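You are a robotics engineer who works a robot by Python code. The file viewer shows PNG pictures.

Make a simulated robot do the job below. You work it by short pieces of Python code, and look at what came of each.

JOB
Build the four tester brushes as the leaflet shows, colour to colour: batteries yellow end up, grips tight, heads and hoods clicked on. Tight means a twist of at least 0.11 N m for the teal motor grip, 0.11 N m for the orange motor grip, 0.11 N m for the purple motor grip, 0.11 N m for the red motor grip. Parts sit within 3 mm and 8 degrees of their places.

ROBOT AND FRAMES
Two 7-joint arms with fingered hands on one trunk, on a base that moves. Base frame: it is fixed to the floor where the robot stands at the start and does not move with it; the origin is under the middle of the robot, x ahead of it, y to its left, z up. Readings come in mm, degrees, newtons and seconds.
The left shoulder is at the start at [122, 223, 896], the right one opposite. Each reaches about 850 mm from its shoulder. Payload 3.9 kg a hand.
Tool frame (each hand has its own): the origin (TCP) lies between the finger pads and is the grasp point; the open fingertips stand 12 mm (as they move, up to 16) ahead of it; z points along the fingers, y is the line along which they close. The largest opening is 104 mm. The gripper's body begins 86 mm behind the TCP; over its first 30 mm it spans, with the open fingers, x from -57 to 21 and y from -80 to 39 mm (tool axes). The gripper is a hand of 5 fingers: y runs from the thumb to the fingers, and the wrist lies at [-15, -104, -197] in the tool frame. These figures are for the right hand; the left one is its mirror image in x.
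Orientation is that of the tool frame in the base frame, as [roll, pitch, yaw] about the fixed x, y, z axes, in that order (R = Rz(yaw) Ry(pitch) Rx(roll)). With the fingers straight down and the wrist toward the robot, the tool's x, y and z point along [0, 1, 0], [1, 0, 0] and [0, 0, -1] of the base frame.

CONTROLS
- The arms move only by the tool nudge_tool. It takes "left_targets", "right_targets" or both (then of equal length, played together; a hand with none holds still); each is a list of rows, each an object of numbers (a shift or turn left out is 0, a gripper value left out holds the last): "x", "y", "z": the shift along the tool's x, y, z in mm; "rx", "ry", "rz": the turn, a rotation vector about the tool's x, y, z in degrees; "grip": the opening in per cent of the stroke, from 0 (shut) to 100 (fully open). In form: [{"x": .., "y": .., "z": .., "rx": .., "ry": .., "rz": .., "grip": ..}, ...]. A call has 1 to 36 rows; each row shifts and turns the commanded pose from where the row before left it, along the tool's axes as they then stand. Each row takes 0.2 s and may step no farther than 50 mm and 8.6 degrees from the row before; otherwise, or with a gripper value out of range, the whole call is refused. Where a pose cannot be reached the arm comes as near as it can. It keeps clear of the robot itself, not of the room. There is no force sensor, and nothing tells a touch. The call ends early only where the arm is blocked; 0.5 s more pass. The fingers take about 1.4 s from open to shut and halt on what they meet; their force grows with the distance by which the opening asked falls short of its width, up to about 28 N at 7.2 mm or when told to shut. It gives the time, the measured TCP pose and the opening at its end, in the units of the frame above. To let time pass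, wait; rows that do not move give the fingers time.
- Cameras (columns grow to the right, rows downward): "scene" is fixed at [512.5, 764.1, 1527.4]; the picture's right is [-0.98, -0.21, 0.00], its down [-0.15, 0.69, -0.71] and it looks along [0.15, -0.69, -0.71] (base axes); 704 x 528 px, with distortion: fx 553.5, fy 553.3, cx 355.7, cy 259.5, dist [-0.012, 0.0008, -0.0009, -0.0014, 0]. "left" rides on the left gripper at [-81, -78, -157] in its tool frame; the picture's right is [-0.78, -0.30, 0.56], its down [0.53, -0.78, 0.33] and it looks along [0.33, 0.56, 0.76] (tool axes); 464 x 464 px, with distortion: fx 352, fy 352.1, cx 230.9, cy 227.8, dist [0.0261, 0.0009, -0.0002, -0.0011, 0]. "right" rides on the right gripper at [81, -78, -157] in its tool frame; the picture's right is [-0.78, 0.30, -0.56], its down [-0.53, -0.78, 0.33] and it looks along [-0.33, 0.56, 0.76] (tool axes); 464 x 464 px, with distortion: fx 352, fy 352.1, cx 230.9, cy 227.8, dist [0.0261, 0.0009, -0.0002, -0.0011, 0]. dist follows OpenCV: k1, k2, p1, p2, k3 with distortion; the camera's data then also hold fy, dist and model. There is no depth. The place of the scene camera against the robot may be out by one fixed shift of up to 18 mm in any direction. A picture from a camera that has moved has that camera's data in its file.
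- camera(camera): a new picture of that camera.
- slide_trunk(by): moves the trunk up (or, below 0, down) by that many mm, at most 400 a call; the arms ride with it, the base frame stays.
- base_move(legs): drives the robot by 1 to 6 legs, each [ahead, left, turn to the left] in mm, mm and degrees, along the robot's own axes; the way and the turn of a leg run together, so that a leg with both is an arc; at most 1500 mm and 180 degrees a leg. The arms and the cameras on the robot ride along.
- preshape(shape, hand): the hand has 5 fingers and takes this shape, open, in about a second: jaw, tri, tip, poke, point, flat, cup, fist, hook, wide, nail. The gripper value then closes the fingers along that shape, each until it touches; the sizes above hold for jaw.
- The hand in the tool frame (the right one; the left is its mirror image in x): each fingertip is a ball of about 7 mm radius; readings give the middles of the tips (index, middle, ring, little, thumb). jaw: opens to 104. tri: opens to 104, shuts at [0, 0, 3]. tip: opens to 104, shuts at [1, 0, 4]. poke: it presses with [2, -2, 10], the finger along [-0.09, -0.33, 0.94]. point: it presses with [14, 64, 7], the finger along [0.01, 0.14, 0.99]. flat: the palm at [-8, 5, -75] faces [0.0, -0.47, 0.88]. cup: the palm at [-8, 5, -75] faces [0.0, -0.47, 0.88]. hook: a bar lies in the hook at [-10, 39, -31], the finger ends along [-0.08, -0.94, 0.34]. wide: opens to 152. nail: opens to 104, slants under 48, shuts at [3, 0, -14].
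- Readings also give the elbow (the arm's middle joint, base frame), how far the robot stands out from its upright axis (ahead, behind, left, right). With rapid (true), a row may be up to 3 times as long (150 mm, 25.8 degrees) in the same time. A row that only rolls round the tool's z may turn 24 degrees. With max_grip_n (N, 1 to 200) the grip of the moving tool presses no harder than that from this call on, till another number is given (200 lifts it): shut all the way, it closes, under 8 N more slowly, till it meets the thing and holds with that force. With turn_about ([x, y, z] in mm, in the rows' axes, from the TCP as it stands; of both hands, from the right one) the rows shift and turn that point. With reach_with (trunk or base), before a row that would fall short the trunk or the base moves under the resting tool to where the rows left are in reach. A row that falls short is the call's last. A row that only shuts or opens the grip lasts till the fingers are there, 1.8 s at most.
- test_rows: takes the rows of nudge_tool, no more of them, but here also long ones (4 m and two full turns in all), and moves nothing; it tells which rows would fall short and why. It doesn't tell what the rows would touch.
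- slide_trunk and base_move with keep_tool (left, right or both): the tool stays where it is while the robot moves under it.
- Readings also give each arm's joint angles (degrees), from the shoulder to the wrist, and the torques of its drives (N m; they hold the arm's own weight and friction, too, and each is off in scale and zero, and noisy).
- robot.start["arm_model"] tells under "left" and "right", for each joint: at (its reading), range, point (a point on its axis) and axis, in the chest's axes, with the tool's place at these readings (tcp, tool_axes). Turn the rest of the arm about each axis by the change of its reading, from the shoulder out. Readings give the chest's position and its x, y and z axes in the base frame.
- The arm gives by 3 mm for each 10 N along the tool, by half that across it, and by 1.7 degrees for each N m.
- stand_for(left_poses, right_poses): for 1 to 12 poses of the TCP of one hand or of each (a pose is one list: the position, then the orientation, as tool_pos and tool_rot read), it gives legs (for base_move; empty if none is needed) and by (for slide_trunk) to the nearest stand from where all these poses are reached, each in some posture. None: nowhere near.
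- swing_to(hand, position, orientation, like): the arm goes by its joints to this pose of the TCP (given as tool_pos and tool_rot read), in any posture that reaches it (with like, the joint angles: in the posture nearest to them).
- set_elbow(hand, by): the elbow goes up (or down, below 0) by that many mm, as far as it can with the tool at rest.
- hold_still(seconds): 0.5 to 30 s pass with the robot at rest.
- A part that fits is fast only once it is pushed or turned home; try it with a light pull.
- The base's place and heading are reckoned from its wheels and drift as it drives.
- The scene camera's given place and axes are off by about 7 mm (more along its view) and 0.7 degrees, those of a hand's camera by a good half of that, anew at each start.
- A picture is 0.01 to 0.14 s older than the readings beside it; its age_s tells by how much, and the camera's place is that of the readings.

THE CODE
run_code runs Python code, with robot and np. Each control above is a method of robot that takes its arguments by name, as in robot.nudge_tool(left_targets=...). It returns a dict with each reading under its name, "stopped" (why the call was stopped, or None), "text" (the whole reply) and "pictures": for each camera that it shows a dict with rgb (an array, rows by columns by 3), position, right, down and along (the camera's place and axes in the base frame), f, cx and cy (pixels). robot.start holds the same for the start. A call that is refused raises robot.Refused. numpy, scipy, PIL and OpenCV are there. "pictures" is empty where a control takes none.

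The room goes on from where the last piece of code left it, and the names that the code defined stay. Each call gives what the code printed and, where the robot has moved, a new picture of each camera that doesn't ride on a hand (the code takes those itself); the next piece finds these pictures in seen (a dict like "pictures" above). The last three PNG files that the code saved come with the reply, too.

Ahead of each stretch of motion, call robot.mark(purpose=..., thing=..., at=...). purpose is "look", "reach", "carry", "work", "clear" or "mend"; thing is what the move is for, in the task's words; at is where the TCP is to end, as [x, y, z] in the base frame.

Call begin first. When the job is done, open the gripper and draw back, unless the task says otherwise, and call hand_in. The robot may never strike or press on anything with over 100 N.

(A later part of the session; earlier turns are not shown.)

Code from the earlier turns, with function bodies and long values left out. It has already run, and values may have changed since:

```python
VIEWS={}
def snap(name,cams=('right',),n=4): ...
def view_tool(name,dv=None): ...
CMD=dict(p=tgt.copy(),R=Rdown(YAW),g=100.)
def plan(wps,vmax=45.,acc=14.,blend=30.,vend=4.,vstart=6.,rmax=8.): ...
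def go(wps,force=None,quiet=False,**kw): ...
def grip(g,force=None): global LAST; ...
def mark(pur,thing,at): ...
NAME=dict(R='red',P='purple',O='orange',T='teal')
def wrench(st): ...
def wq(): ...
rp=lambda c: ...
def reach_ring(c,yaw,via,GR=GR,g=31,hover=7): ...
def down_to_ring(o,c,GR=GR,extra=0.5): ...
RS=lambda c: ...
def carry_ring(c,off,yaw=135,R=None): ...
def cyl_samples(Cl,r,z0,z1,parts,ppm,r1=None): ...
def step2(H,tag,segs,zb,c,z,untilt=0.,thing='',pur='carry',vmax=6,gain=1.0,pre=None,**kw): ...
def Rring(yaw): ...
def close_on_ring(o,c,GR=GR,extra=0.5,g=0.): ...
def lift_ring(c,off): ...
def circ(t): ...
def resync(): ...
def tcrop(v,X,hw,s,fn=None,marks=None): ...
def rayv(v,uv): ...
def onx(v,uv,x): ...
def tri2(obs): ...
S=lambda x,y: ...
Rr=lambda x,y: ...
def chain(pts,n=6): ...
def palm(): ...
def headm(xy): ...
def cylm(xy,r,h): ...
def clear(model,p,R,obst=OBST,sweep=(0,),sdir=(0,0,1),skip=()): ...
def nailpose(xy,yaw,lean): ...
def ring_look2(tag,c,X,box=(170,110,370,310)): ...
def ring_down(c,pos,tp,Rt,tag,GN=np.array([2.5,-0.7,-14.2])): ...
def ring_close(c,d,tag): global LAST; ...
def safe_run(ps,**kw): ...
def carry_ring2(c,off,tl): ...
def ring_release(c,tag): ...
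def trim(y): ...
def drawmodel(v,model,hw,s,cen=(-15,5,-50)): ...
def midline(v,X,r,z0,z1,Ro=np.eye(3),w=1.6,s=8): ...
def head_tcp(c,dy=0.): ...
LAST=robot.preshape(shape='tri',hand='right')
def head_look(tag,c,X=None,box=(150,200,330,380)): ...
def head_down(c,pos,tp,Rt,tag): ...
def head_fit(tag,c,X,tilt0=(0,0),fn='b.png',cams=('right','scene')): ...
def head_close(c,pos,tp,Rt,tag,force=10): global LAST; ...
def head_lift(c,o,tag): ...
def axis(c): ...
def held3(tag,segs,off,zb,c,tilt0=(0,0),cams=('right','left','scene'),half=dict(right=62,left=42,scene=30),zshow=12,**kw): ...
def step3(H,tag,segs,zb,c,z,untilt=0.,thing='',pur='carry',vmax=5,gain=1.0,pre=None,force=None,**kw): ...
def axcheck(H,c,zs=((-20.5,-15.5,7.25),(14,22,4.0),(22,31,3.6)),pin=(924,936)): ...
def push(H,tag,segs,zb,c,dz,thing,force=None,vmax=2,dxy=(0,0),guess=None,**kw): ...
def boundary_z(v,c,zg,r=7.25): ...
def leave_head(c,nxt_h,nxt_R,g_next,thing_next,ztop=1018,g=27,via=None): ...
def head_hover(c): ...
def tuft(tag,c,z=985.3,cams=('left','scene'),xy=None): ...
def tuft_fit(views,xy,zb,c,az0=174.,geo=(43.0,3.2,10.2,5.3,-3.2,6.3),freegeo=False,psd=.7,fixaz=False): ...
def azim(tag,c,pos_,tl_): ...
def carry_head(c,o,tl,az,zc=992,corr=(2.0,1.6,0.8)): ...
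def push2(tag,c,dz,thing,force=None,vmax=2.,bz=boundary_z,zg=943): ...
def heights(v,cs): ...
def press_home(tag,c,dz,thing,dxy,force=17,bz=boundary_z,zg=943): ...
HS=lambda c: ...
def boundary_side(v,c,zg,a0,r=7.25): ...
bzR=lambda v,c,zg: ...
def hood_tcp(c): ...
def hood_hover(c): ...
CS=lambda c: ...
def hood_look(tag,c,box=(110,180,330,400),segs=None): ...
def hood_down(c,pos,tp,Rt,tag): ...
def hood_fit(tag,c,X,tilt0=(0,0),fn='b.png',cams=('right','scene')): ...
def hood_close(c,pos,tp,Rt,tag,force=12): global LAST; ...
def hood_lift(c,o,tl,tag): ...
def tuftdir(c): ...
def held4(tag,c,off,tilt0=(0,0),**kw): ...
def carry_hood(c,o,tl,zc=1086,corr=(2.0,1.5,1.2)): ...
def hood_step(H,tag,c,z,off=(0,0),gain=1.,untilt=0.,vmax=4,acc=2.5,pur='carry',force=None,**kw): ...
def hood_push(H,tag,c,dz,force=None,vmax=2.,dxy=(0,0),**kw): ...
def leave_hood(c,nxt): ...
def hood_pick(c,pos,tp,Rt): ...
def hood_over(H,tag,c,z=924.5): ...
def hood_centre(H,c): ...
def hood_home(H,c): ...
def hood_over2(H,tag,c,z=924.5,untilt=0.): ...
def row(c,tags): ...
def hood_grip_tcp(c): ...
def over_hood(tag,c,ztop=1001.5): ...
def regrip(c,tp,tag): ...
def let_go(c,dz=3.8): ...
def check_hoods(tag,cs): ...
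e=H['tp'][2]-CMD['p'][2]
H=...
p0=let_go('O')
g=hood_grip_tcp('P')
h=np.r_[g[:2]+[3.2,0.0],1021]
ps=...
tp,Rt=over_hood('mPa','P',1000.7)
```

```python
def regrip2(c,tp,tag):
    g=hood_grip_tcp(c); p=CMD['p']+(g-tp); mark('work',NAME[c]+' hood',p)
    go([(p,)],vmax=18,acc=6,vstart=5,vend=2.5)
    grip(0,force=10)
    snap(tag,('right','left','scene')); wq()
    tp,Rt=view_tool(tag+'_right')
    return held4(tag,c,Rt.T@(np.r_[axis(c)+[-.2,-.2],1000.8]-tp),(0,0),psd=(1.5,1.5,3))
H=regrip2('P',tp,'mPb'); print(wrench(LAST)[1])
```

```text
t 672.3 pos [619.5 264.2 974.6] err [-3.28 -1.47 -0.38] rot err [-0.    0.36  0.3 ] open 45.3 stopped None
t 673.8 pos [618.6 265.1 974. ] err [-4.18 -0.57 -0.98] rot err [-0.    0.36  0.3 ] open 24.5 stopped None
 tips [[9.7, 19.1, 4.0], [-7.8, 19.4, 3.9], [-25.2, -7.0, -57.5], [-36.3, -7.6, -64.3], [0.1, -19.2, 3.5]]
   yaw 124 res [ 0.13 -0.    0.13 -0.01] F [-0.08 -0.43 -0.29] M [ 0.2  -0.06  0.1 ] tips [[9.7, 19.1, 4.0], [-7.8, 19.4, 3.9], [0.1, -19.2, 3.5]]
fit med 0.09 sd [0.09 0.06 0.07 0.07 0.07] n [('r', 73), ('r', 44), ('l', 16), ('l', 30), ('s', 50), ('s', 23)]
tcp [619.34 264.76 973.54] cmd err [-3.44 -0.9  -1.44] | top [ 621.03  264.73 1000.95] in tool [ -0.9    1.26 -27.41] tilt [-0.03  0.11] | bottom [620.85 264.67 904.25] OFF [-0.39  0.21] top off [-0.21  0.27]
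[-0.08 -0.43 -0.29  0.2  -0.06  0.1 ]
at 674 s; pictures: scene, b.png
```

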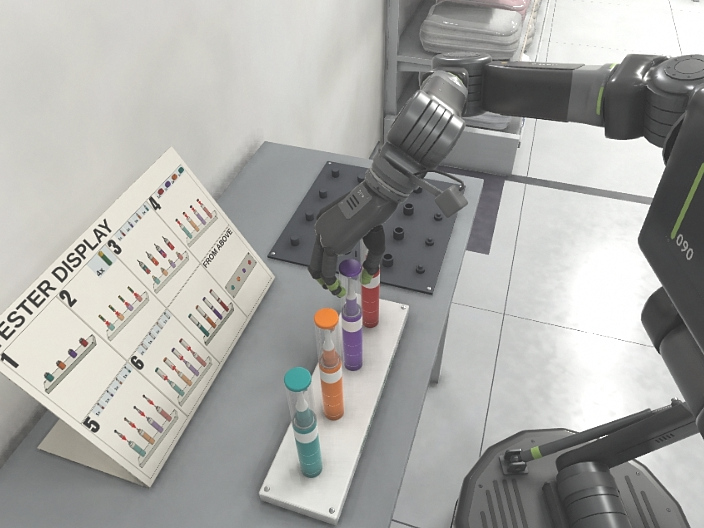

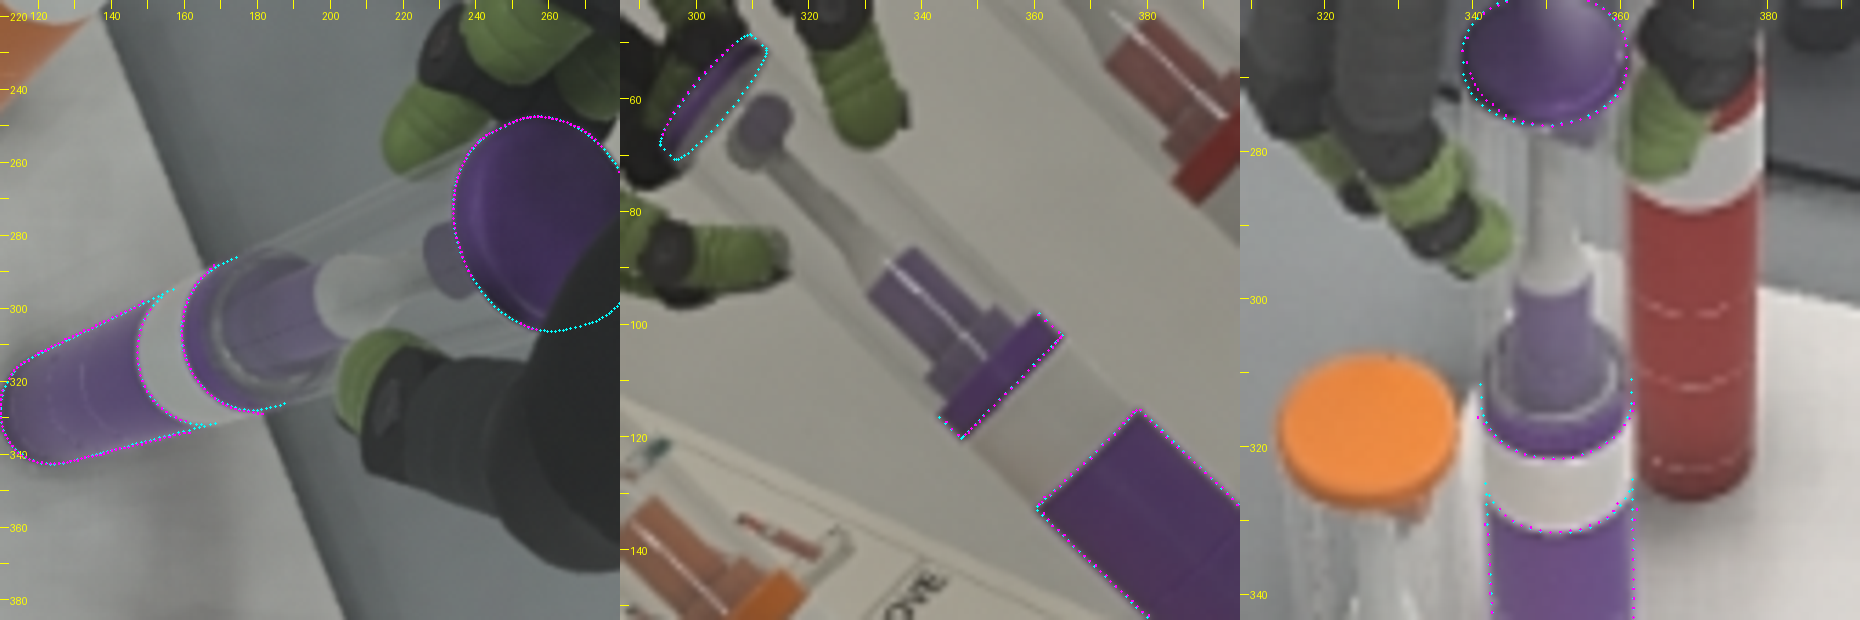

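```python
H=hood_push(H,'mPc','P',-2.7,vmax=2,psd=(1.5,1.5,4))
```

```text
t 674.9 pos [620.7 264.9 978. ] err [-2.08 -0.77  0.32] rot err [0.05 0.28 0.3 ] open 21.9 stopped None
   yaw 124 res [-0.31  0.07 -0.08 -0.03] F [0.75 1.01 0.74] M [-0.32  0.26 -0.01] tips [[8.2, 19.1, 3.4], [-9.5, 19.4, 4.1], [-1.0, -17.9, 3.6]]
fit med 0.23 sd [0.09 0.06 0.08 0.07 0.07] n [('r', 65), ('r', 44), ('l', 14), ('l', 33), ('s', 48), ('s', 23)]
tcp [619.99 265.48 977.09] cmd err [-2.78 -0.19 -0.6 ] | top [ 622.68  265.81 1003.89] in tool [ -1.14   2.34 -26.81] tilt [-0.46  0.94] | bottom [621.1  265.02 907.2 ] OFF [-0.14  0.56] top off [1.44 1.35]
at 675 s; pictures: scene, b.png
```

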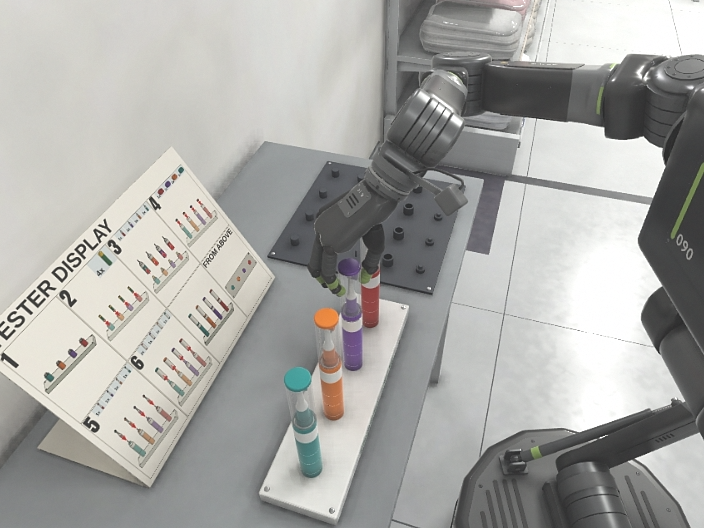

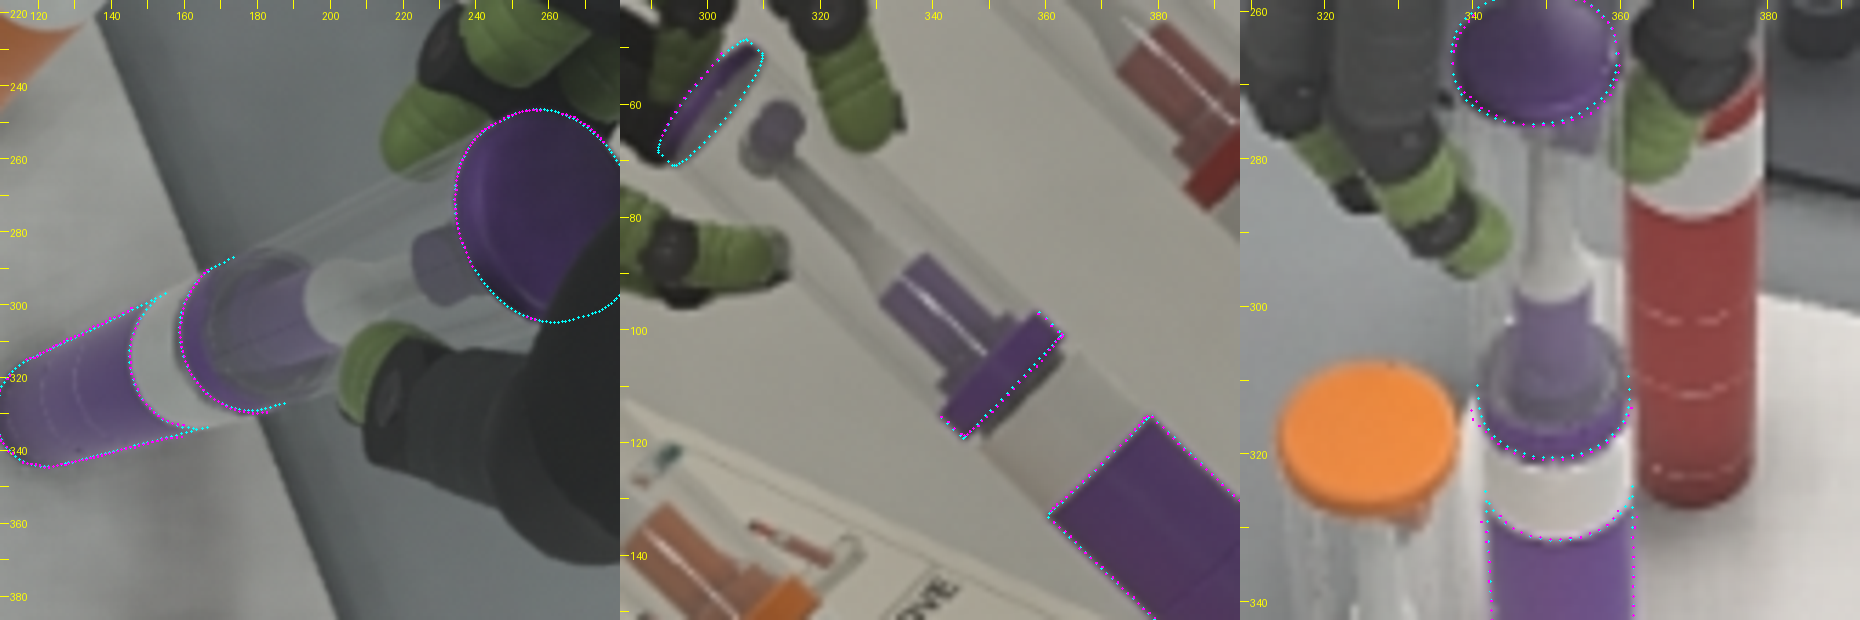

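```python
H=hood_step(H,'mPd','P',913.8,off=(-0.3,0.1),gain=0.7,untilt=0.6,vmax=3,pur='mend',psd=(1.5,1.5,3))
off=H['bot'][:2]-axis('P')-[-0.3,0.1]; print('off step centre',off)
if H['bot'][2]>912.2 and np.linalg.norm(off)<0.8:
    H=hood_step(H,'mPe','P',907.6,off=(-0.3,0.1),gain=0.5,untilt=0.4,vmax=2,pur='mend',psd=(1.5,1.5,3))
```

```text
t 675.8 pos [617.8 262.9 983.7] err [-4.18 -2.1  -0.57] rot err [-0.28  0.2   0.3 ] open 22.4 stopped None
   yaw 124 res [ 0.18  0.09 -0.05 -0.04] F [-0.54 -0.98  0.46] M [0.08 0.01 0.08] tips [[9.0, 18.4, 4.4], [-9.5, 19.4, 4.1], [0.6, -18.9, 3.3]]
fit med 0.12 sd [0.09 0.06 0.09 0.07 0.07] n [('r', 64), ('r', 44), ('l', 16), ('l', 32), ('s', 48), ('s', 23)]
tcp [618.46 263.81 983.64] cmd err [-3.52 -1.19 -0.63] | top [ 620.06  263.91 1011.07] in tool [ -0.87   1.52 -27.42] tilt [-0.36 -0.36] | bottom [620.68 263.3  914.38] OFF [-0.57 -1.16] top off [-1.18 -0.55]
off step centre [-0.27 -1.26]
at 676 s; pictures: scene, b.png
```

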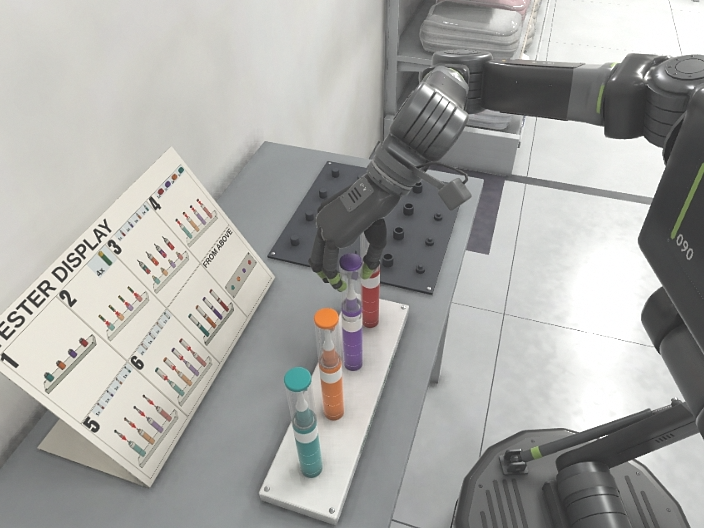

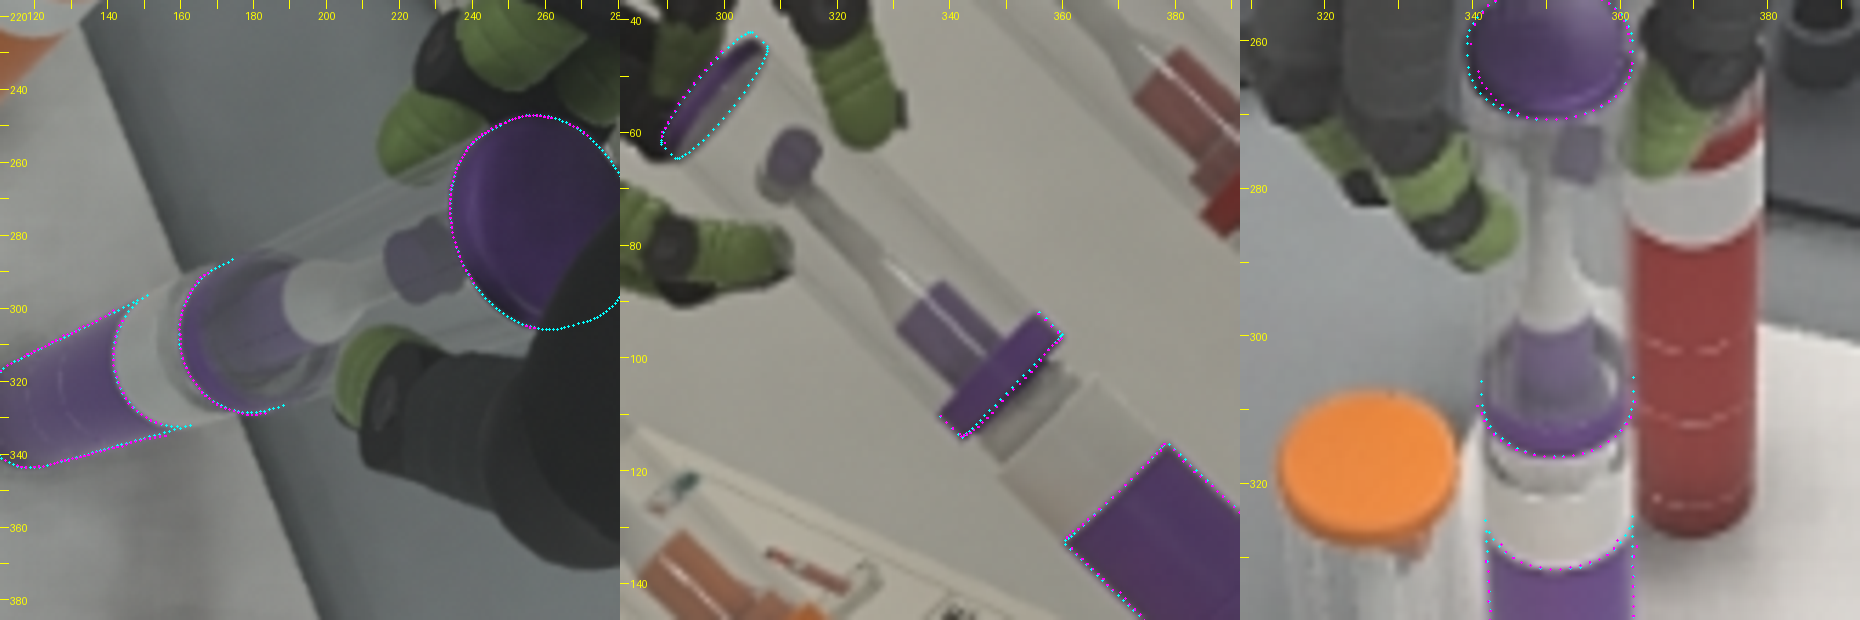

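```python
H=hood_step(H,'mPe','P',913.0,off=(-0.3,0.1),gain=0.9,untilt=0.3,vmax=2,pur='mend',psd=(1.5,1.5,3))
off=H['bot'][:2]-axis('P')-[-0.3,0.1]; print('off step centre',off)
if np.linalg.norm(off)<0.8:
    H=hood_step(H,'mPf','P',907.6,off=(-0.3,0.1),gain=0.5,untilt=0.3,vmax=2,pur='mend',psd=(1.5,1.5,3))
```

```text
t 676.5 pos [619.2 264.4 982.2] err [-3.15 -1.6  -0.7 ] rot err [0.11 0.43 0.3 ] open 22.4 stopped None
   yaw 124 res [-0.4   0.01  0.09 -0.06] F [1.46 0.55 0.37] M [-0.07  0.27  0.16] tips [[9.0, 18.4, 4.4], [-9.5, 19.4, 4.1], [0.6, -18.9, 3.3]]
fit med 0.1 sd [0.09 0.06 0.07 0.07 0.07] n [('r', 66), ('r', 44), ('l', 14), ('l', 34), ('s', 42), ('s', 23)]
tcp [619.05 265.28 981.3 ] cmd err [-3.29 -0.72 -1.6 ] | top [ 620.57  265.22 1008.93] in tool [ -0.7    1.42 -27.63] tilt [ 0.18 -0.23] | bottom [620.96 265.51 912.23] OFF [-0.28  1.05] top off [-0.67  0.76]
off step centre [0.02 0.95]
at 676 s; pictures: scene, b.png
```

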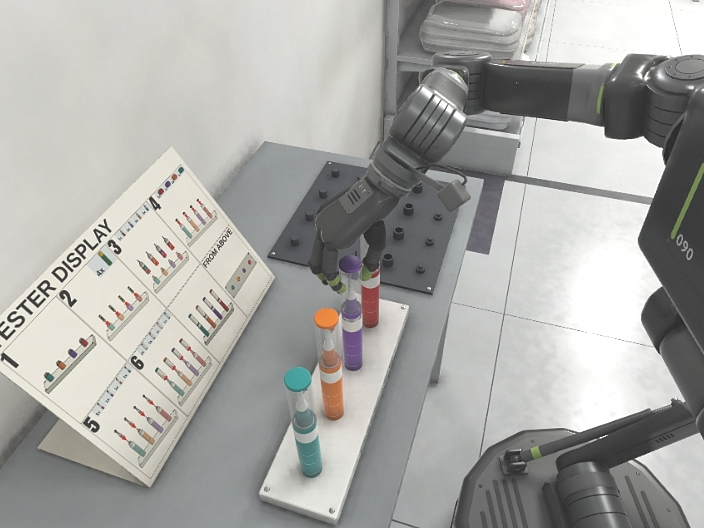

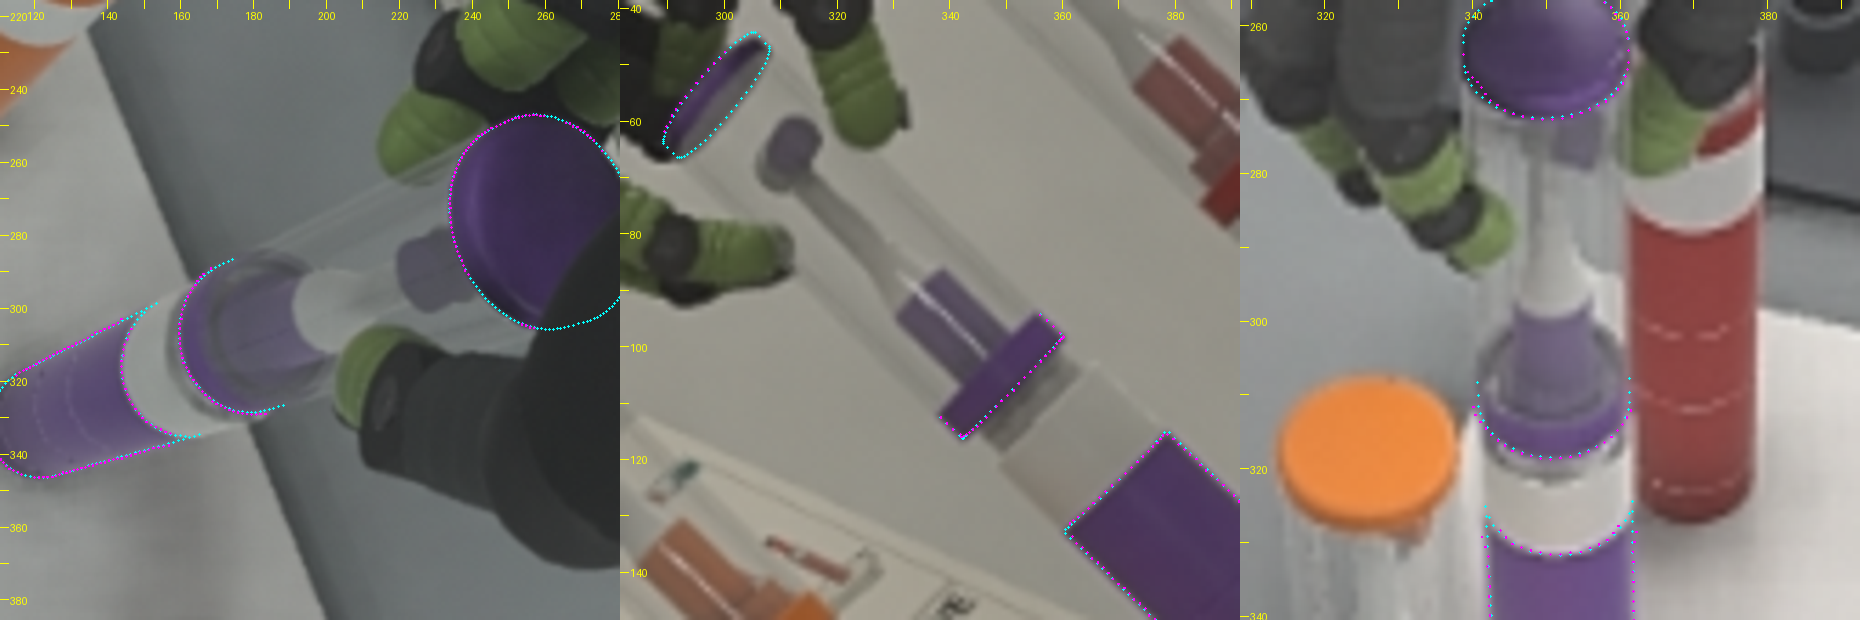

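```python
H=hood_step(H,'mPf','P',907.8,off=(-0.4,0.25),gain=0.55,vmax=2,pur='mend',psd=(1.5,1.5,3))
if H['bot'][2]<908.8 and wrench(LAST)[1][2]>-4:
    dxy=(axis('P')+[-0.3,0.1]-(H['pos'][:2]*.7+H['bot'][:2]*.3))*.5
    H=hood_push(H,'mPg','P',H['bot'][2]-893.5,force=18,dxy=dxy,psd=(1.5,1.5,5))
    print(CMD['p'])
```

```text
t 677.3 pos [618.6 265.4 977.6] err [-3.68 -0.16 -0.86] rot err [0.09 0.29 0.3 ] open 22.4 stopped None
   yaw 124 res [ 0.23 -0.07  0.1   0.05] F [-0.53 -0.42 -0.83] M [ 0.23 -0.23 -0.03] tips [[9.0, 18.4, 4.4], [-9.5, 19.4, 4.1], [0.6, -18.9, 3.3]]
fit med 0.17 sd [0.09 0.07 0.08 0.07 0.07] n [('r', 65), ('r', 42), ('l', 14), ('l', 31), ('s', 48), ('s', 26)]
tcp [618.88 265.78 977.51] cmd err [-3.4   0.22 -0.95] | top [ 620.23  265.98 1005.26] in tool [ -0.44   1.41 -27.74] tilt [-0.52 -0.46] | bottom [621.01 265.1  908.57] OFF [-0.24  0.64] top off [-1.01  1.52]
t 679.2 pos [619.2 265.9 971. ] err [-3.32  0.92  7.6 ] rot err [ 0.42 -0.21  0.4 ] open 22.0 stopped None
   yaw 124 res [-0.92  0.95 -0.65 -0.08] F [  0.74   1.84 -16.11] M [ 0.18 -0.16  0.03] tips [[9.7, 17.1, 3.1], [-8.3, 16.9, 2.8], [-1.5, -19.2, 3.1]]
fit med 0.1 sd [0.09 0.06 0.08 0.07 0.07] n [('r', 52), ('r', 43), ('l', 17), ('l', 30), ('s', 35), ('s', 22)]
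tcp [619.5  265.3  971.29] cmd err [-3.03  0.32  7.9 ] | top [ 620.69  264.98 1000.83] in tool [ -0.75   1.33 -29.52] tilt [-0.21 -0.07] | bottom [620.81 264.62 904.13] OFF [-0.43  0.16] top off [-0.55  0.52]
[622.52 264.98 963.4 ]
at 679 s; pictures: scene, b.png
```

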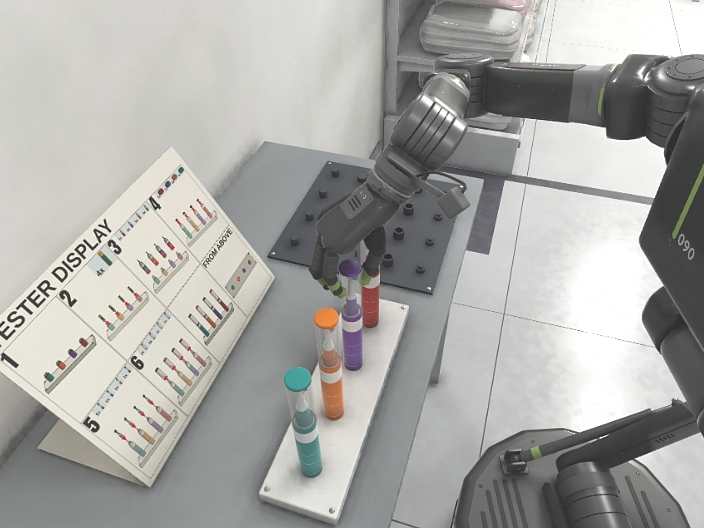

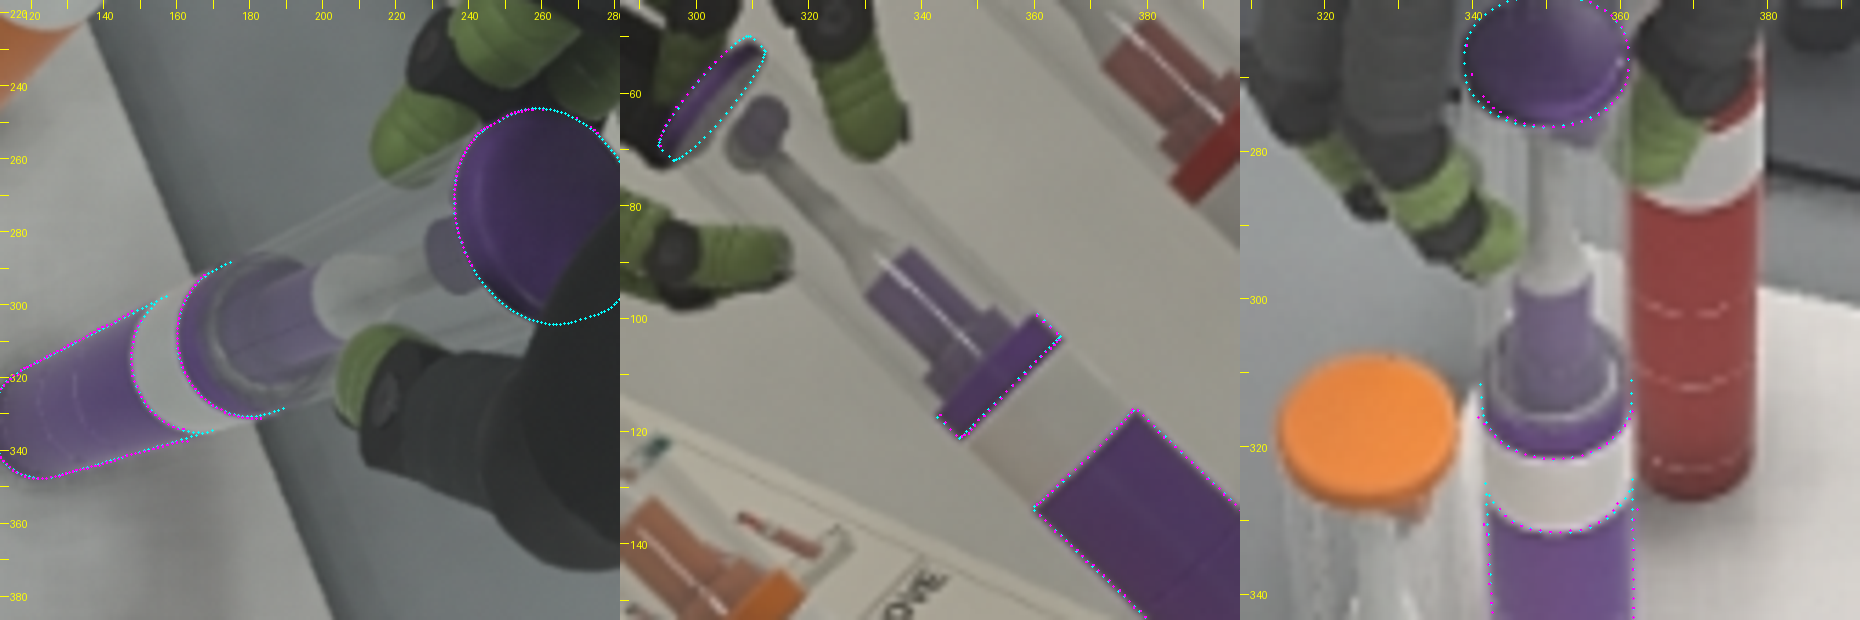

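```python
H=hood_push(H,'mPh','P',-12.0,force=12,vmax=3,psd=(1.5,1.5,5)); print(wrench(LAST)[1])
```

```text
t 680.4 pos [619.9 265.7 974.3] err [-2.62  0.72 -1.1 ] rot err [-0.05  0.32  0.5 ] open 21.1 stopped None
   yaw 124 res [-0.32 -0.21  0.08 -0.  ] F [1.19 0.8  2.  ] M [-0.2   0.17 -0.01] tips [[8.9, 17.9, 4.1], [-9.6, 18.3, 4.2], [0.5, -18.5, 3.1]]
fit med 0.09 sd [0.09 0.06 0.08 0.07 0.07] n [('r', 71), ('r', 46), ('l', 14), ('l', 31), ('s', 41), ('s', 24)]
tcp [619.27 264.76 973.8 ] cmd err [-3.26 -0.22 -1.59] | top [ 620.86  264.61 1001.02] in tool [ -0.89   1.39 -27.22] tilt [-0.    0.05] | bottom [620.78 264.61 904.33] OFF [-0.46  0.15] top off [-0.38  0.15]
[ 1.19  0.8   2.   -0.2   0.17 -0.01]
at 680 s; pictures: scene, b.png
```

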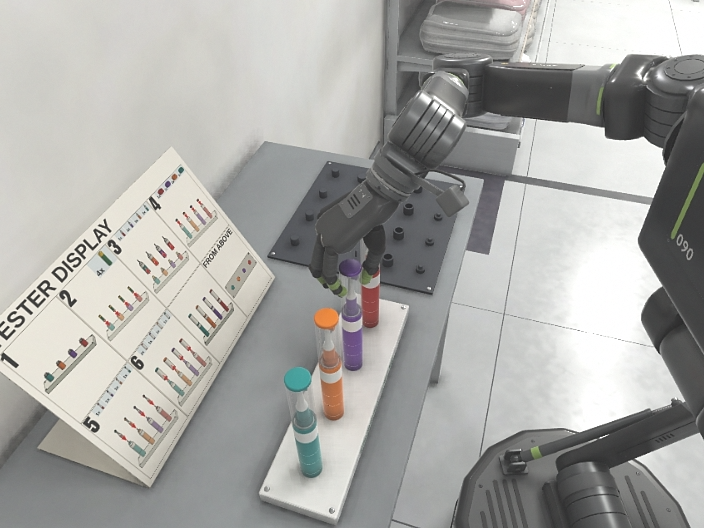

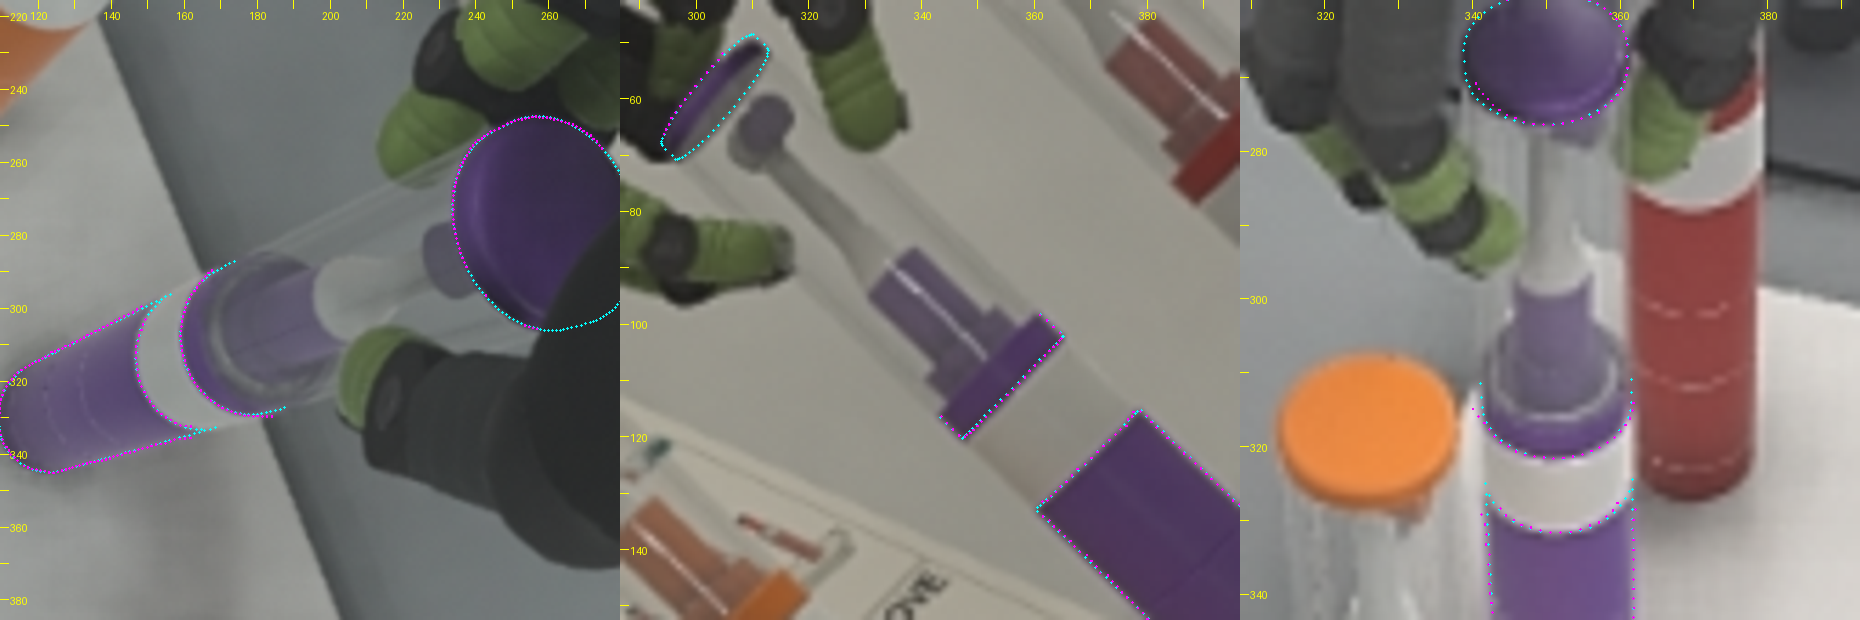

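```python
H=hood_push(H,'mPi','P',-0.8,vmax=1,psd=(1.5,1.5,4)); print(wrench(LAST)[1])
```

```text
t 680.9 pos [619.7 265.6 974.5] err [-2.82  0.62 -1.7 ] rot err [0.22 0.26 0.3 ] open 21.2 stopped None
   yaw 124 res [ 0.34 -0.18  0.23  0.06] F [-0.51 -0.91  2.69] M [ 0.21 -0.08  0.02] tips [[8.9, 17.9, 4.1], [-9.6, 18.3, 4.2], [0.5, -18.5, 3.1]]
fit med 0.1 sd [0.09 0.06 0.08 0.07 0.07] n [('r', 71), ('r', 43), ('l', 15), ('l', 33), ('s', 43), ('s', 22)]
tcp [619.19 264.4  974.03] cmd err [-3.33 -0.58 -2.16] | top [ 620.71  264.32 1001.06] in tool [ -0.75   1.43 -27.03] tilt [ 0.11 -0.03] | bottom [620.76 264.51 904.36] OFF [-0.48  0.04] top off [-0.53 -0.14]
[-0.51 -0.91  2.69  0.21 -0.08  0.02]
at 681 s; pictures: scene, b.png
```

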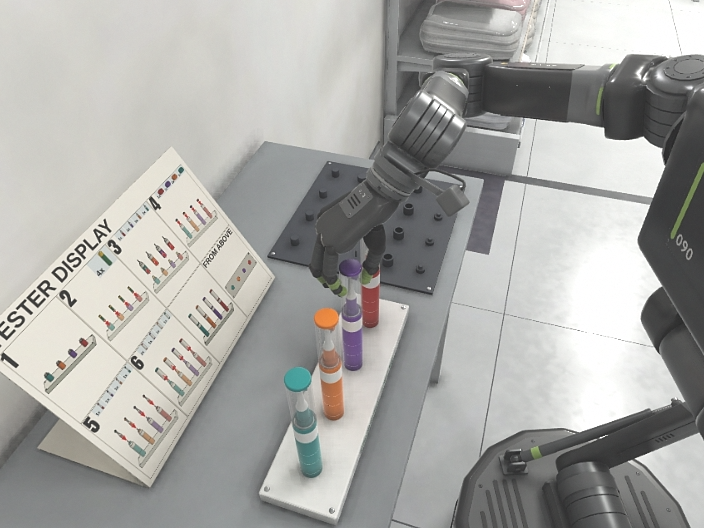

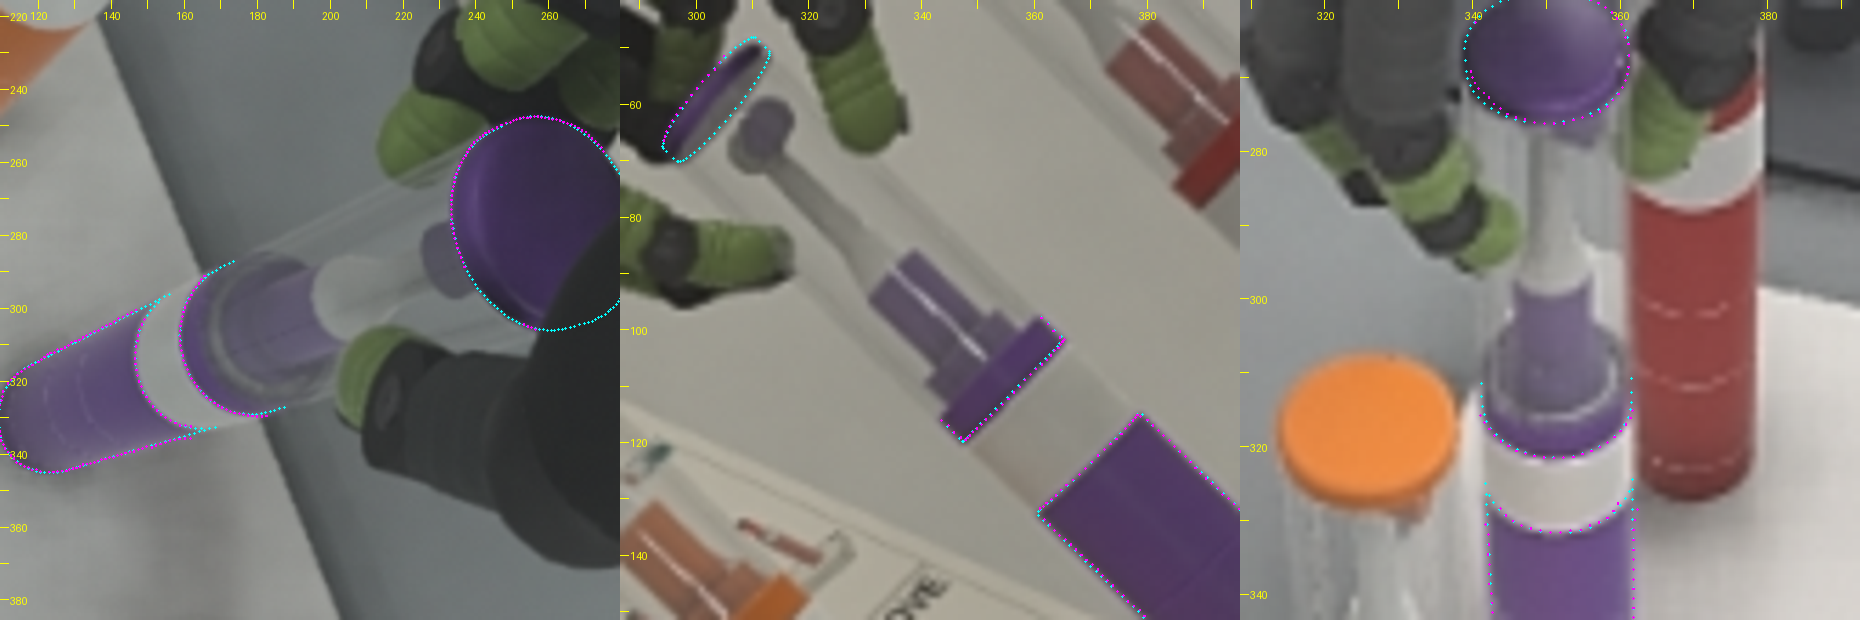

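```python
for tags in (['hTl','hTm','hTn','hTo','hTp','tw0','tw1'],['hOl','hOn','hOo','hOp'],['hPl','hPn','hPp'],['hRl','hRn','hRp'],['cTm','cTn','cTo','cTp','cTq'],['cOm','cOo','cOp'],['cPm','cPo','cPp','mPb','mPc'],['cRm','cRo','cRp','cRu']):
    for t in tags:
        st=VIEWS[t+'_right']['state']; w=wrench(st)[1]
        print(t,'F',np.round(w[:3],1),'M',np.round(w[3:],2),'tcp z %.1f'%view_tool(t+'_right')[0][2],'open',[st[k] for k in st if 'right' in k and 'open' in k])
    print()
```

```text
hTl F [-0.8  0.4 -6.4] M [ 0.24 -0.11  0.07] tcp z 947.7 open [6.1]
hTm F [ -1.    1.6 -11. ] M [ 0.13 -0.11 -0.  ] tcp z 946.3 open [6.0]
hTn F [ -1.4   3.7 -10.2] M [ 0.08 -0.15 -0.07] tcp z 940.2 open [5.5]
hTo F [-0.6  3.6  0.4] M [-0.36  0.29  0.02] tcp z 941.4 open [5.6]
hTp F [1.4 2.5 5.5] M [-0.25  0.2   0.02] tcp z 942.2 open [6.8]
tw0 F [-0.5 -0.9  0.5] M [0.06 0.03 0.06] tcp z 942.7 open [28.0]
tw1 F [-1.9 -3.1  0. ] M [ 0.16 -0.    0.11] tcp z 942.7 open [6.6]

hOl F [-0.2  0.6 -5. ] M [ 0.14 -0.17  0.01] tcp z 947.9 open [7.1]
hOn F [-0.5  1.  -9.7] M [ 0.23 -0.26 -0.01] tcp z 940.1 open [6.3]
hOo F [ -1.3   0.8 -11.8] M [ 0.17 -0.25 -0.08] tcp z 939.5 open [6.3]
hOp F [0.6 4.4 4.3] M [-0.32  0.09 -0.09] tcp z 941.3 open [6.7]

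hPl F [ 0.6  1.2 -5.9] M [ 0.22 -0.22  0.04] tcp z 948.6 open [7.6]
hPn F [  1.3  -2.2 -15.9] M [ 0.26 -0.24  0.05] tcp z 939.3 open [7.1]
hPp F [ 1.3 -4.7  2.7] M [0.13 0.02 0.11] tcp z 941.9 open [5.6]

hRl F [-1.5  0.2 -5.2] M [ 0.16 -0.12 -0.03] tcp z 947.2 open [7.4]
hRn F [  1.1   3.5 -14.7] M [-0.01  0.06  0.03] tcp z 938.6 open [6.9]
hRp F [0.7 0.8 6.1] M [-0.26  0.31  0.07] tcp z 941.4 open [6.9]

cTm F [ 0.2  1.1 -0.6] M [-0.09 -0.04 -0.04] tcp z 975.6 open [22.1]
cTn F [-1.   0.3 -7.4] M [-0.08 -0.08 -0.09] tcp z 972.0 open [22.1]
cTo F [ -0.4   1.7 -14.3] M [-0.21 -0.01 -0.12] tcp z 969.7 open [21.5]
cTp F [ 1.9 -2.7  2. ] M [0.13 0.06 0.06] tcp z 972.7 open [21.4]
cTq F [ 0.1 -2.6  6.1] M [ 0.17 -0.09 -0.03] tcp z 973.1 open [20.9]

cOm F [-0.5 -0.7 -0.7] M [ 0.23 -0.18  0.04] tcp z 977.4 open [19.7]
cOo F [ -0.1  -0.4 -11.8] M [ 0.18 -0.17  0.01] tcp z 971.1 open [20.2]
cOp F [1.4 0.  5.1] M [ 0.23 -0.16  0.01] tcp z 973.9 open [19.4]

cPm F [ 1.2  1.4 -0.8] M [-0.14  0.07  0.04] tcp z 975.6 open [21.7]
cPo F [  0.4   2.6 -12.5] M [-0.09 -0.27 -0.16] tcp z 969.6 open [21.7]
cPp F [-1.8 -2.   5. ] M [0.16 0.09 0.19] tcp z 971.9 open [19.4]
mPb F [-0.1 -0.4 -0.3] M [ 0.2  -0.06  0.1 ] tcp z 973.5 open [24.5]
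mPc F [0.7 1.  0.7] M [-0.32  0.26 -0.01] tcp z 977.1 open [21.9]

cRm F [ 0.8 -0.6 -0.6] M [0.21 0.03 0.15] tcp z 972.3 open [22.3]
cRo F [  0.1   0.7 -13. ] M [ 0.15 -0.21  0.  ] tcp z 968.4 open [22.0]
cRp F [ 0.7 -0.7 -0.6] M [0.24 0.06 0.19] tcp z 973.9 open [21.3]
cRu F [0.8 1.5 5.8] M [-0.22  0.03 -0.12] tcp z 970.2 open [21.0]
at 681 s; pictures: none, as the robot has not moved
```

```python
p0=let_go('P',3.0)
GO=np.array([-0.5,0.8,-28.0])
g=hood_grip_tcp('R'); h=np.r_[g[:2]+[2.9,0.6],1021]; mark('work','red hood',h)
ps=plan([([p0[0],p0[1],1034],None,44),([h[0],h[1],1034],None,44),(h,None,44)],blend=[9,9],vmax=35,acc=8,vstart=5,vend=3)
safe_run(ps)
tp,Rt=over_hood('mRa','R',1000.7); check_hoods('mRa','TOPR')
```

```text
t 681.6 pos [619.6 265.7 973.8] err [-2.92  0.72  0.6 ] rot err [0.28 0.18 0.3 ] open 21.4 stopped None
t 683.3 pos [618.8 264.4 973.2] err [-3.72 -0.58  0.  ] rot err [0.22 0.26 0.3 ] open 45.5 stopped None
 tips [[7.5, 30.7, 4.4], [-7.7, 30.3, 3.7], [-25.0, -7.3, -56.1], [-36.3, -6.9, -62.5], [0.0, -30.8, 3.0]]
t 685.9 pos [ 610.9  174.1 1020.2] err [-2.27 -1.32 -0.8 ] rot err [0.28 0.18 0.3 ] open 45.5 stopped None
   yaw 124 res [-0.25 -0.   -0.09 -0.04] F [0.85 1.02 0.17] M [-0.29  0.18 -0.02] tips [[7.5, 30.7, 4.4], [-7.7, 30.3, 3.7], [0.0, -30.8, 3.0]]
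tcp [ 610.36  174.81 1020.12] cmd err [-2.81 -0.61 -0.88] cap in tool [-0.59  0.55 19.43] tilt [ 0.    0.01 -1.  ]
{'T': 1000.49, 'O': 1000.42, 'P': 1000.75, 'R': 1000.52}
at 686 s; pictures: scene, a.png, b.png
```

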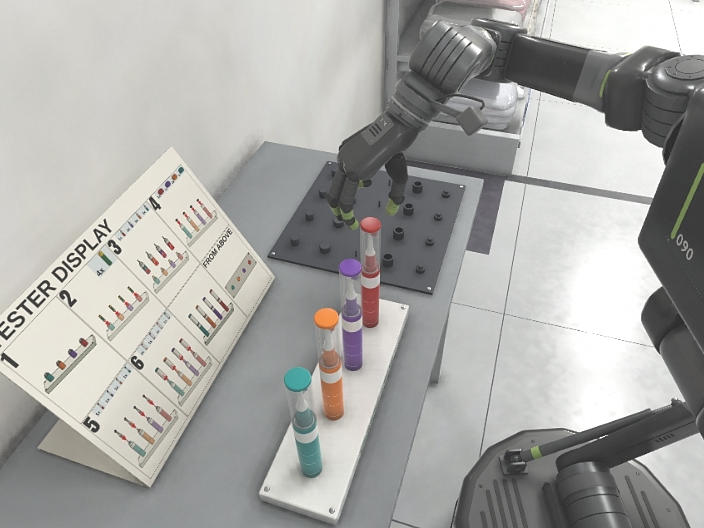

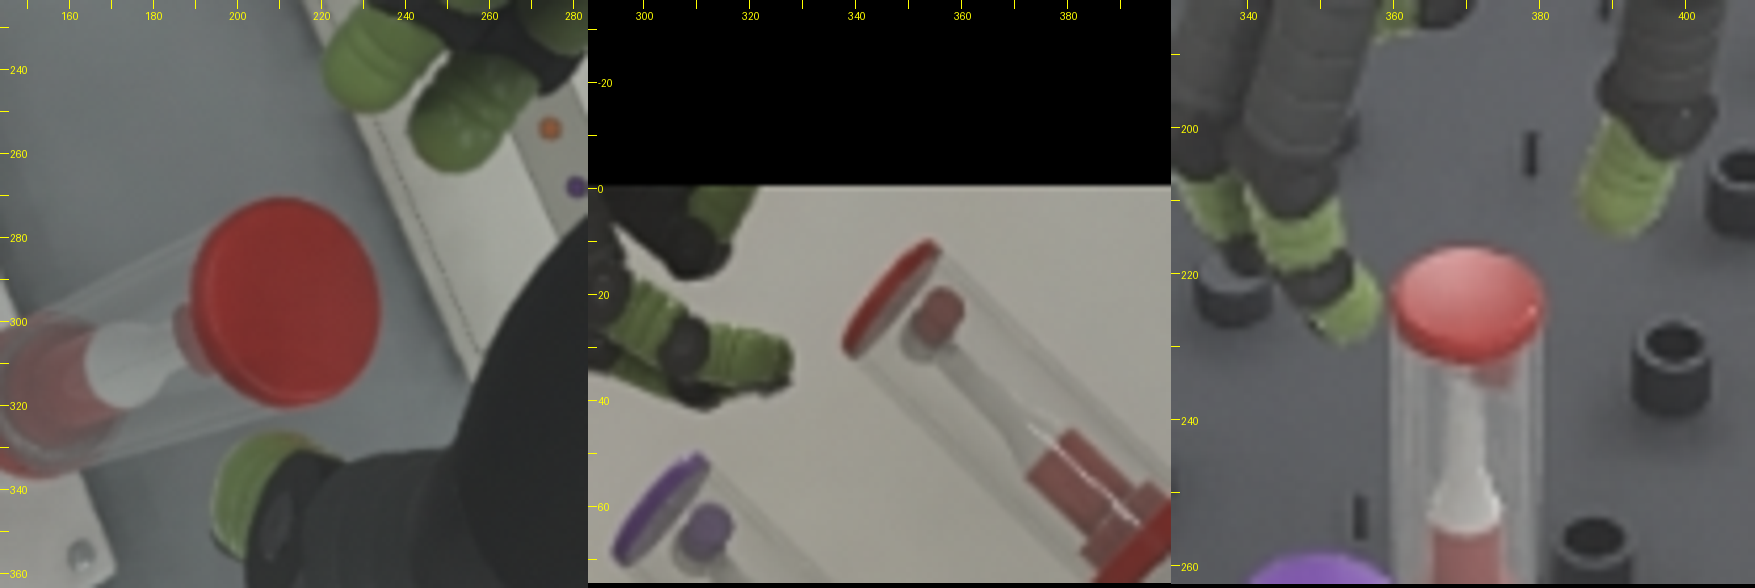

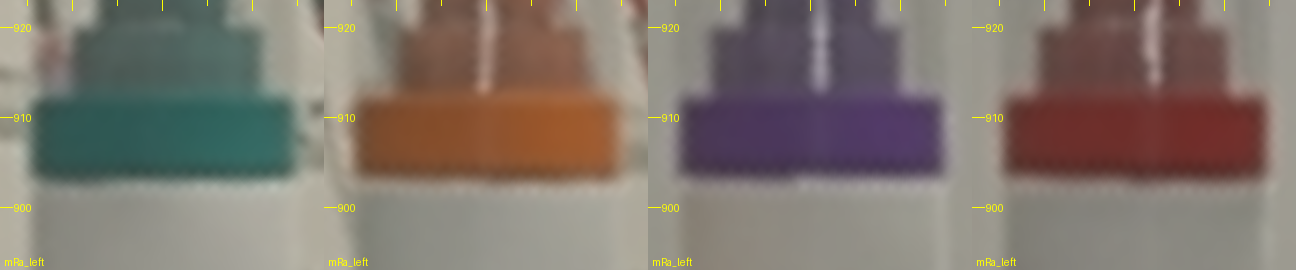

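```python
H=regrip2('R',tp,'mRb')
H=hood_push(H,'mRc','R',-1.5,vmax=1,psd=(1.5,1.5,4)); print(wrench(LAST)[1])
```

```text
t 687.3 pos [611.5 176.1 974.5] err [-1.58  0.67  0.42] rot err [0.22 0.26 0.3 ] open 45.5 stopped None
t 688.8 pos [611.8 176.6 974.6] err [-1.28  1.17  0.52] rot err [0.28 0.18 0.3 ] open 22.8 stopped None
 tips [[8.9, 15.8, 4.3], [-8.9, 16.4, 4.5], [-25.5, -6.7, -55.4], [-36.3, -6.9, -62.5], [-0.5, -22.1, 2.9]]
   yaw 124 res [ 0.16  0.21 -0.13 -0.01] F [-0.7  -0.09 -0.15] M [-0.07  0.07  0.01] tips [[8.9, 15.8, 4.3], [-8.9, 16.4, 4.5], [-0.5, -22.1, 2.9]]
fit med 0.12 sd [0.09 0.07 0.09 0.07 0.07] n [('r', 95), ('r', 53), ('l', 40), ('l', 34), ('s', 51), ('s', 25)]
tcp [611.35 176.44 973.72] cmd err [-1.73  1.01 -0.36] | top [ 611.15  174.83 1000.77] in tool [ -1.02  -0.82 -27.07] tilt [0.16 0.11] | bottom [610.96 175.11 904.07] OFF [-0.45  0.06] top off [-0.27 -0.22]
t 689.7 pos [610.8 174.2 975.3] err [-2.28 -1.23 -0.28] rot err [0.28 0.18 0.3 ] open 22.0 stopped None
   yaw 124 res [ 0.21 -0.    0.03  0.01] F [-0.67 -0.6  -0.53] M [ 0.17 -0.17 -0.  ] tips [[8.9, 15.8, 4.3], [-8.9, 16.4, 4.5], [-0.1, -21.1, 3.1]]
fit med 0.09 sd [0.09 0.07 0.08 0.07 0.06] n [('r', 92), ('r', 50), ('l', 36), ('l', 34), ('s', 51), ('s', 24)]
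tcp [610.51 174.39 974.79] cmd err [-2.57 -1.04 -0.78] | top [ 610.47  172.66 1002.28] in tool [ -1.21  -0.75 -27.5 ] tilt [ 1.34 -0.04] | bottom [610.54 174.92 905.6 ] OFF [-0.87 -0.13] top off [-0.94 -2.4 ]
[-0.67 -0.6  -0.53  0.17 -0.17 -0.  ]
at 690 s; pictures: scene, b.png
```

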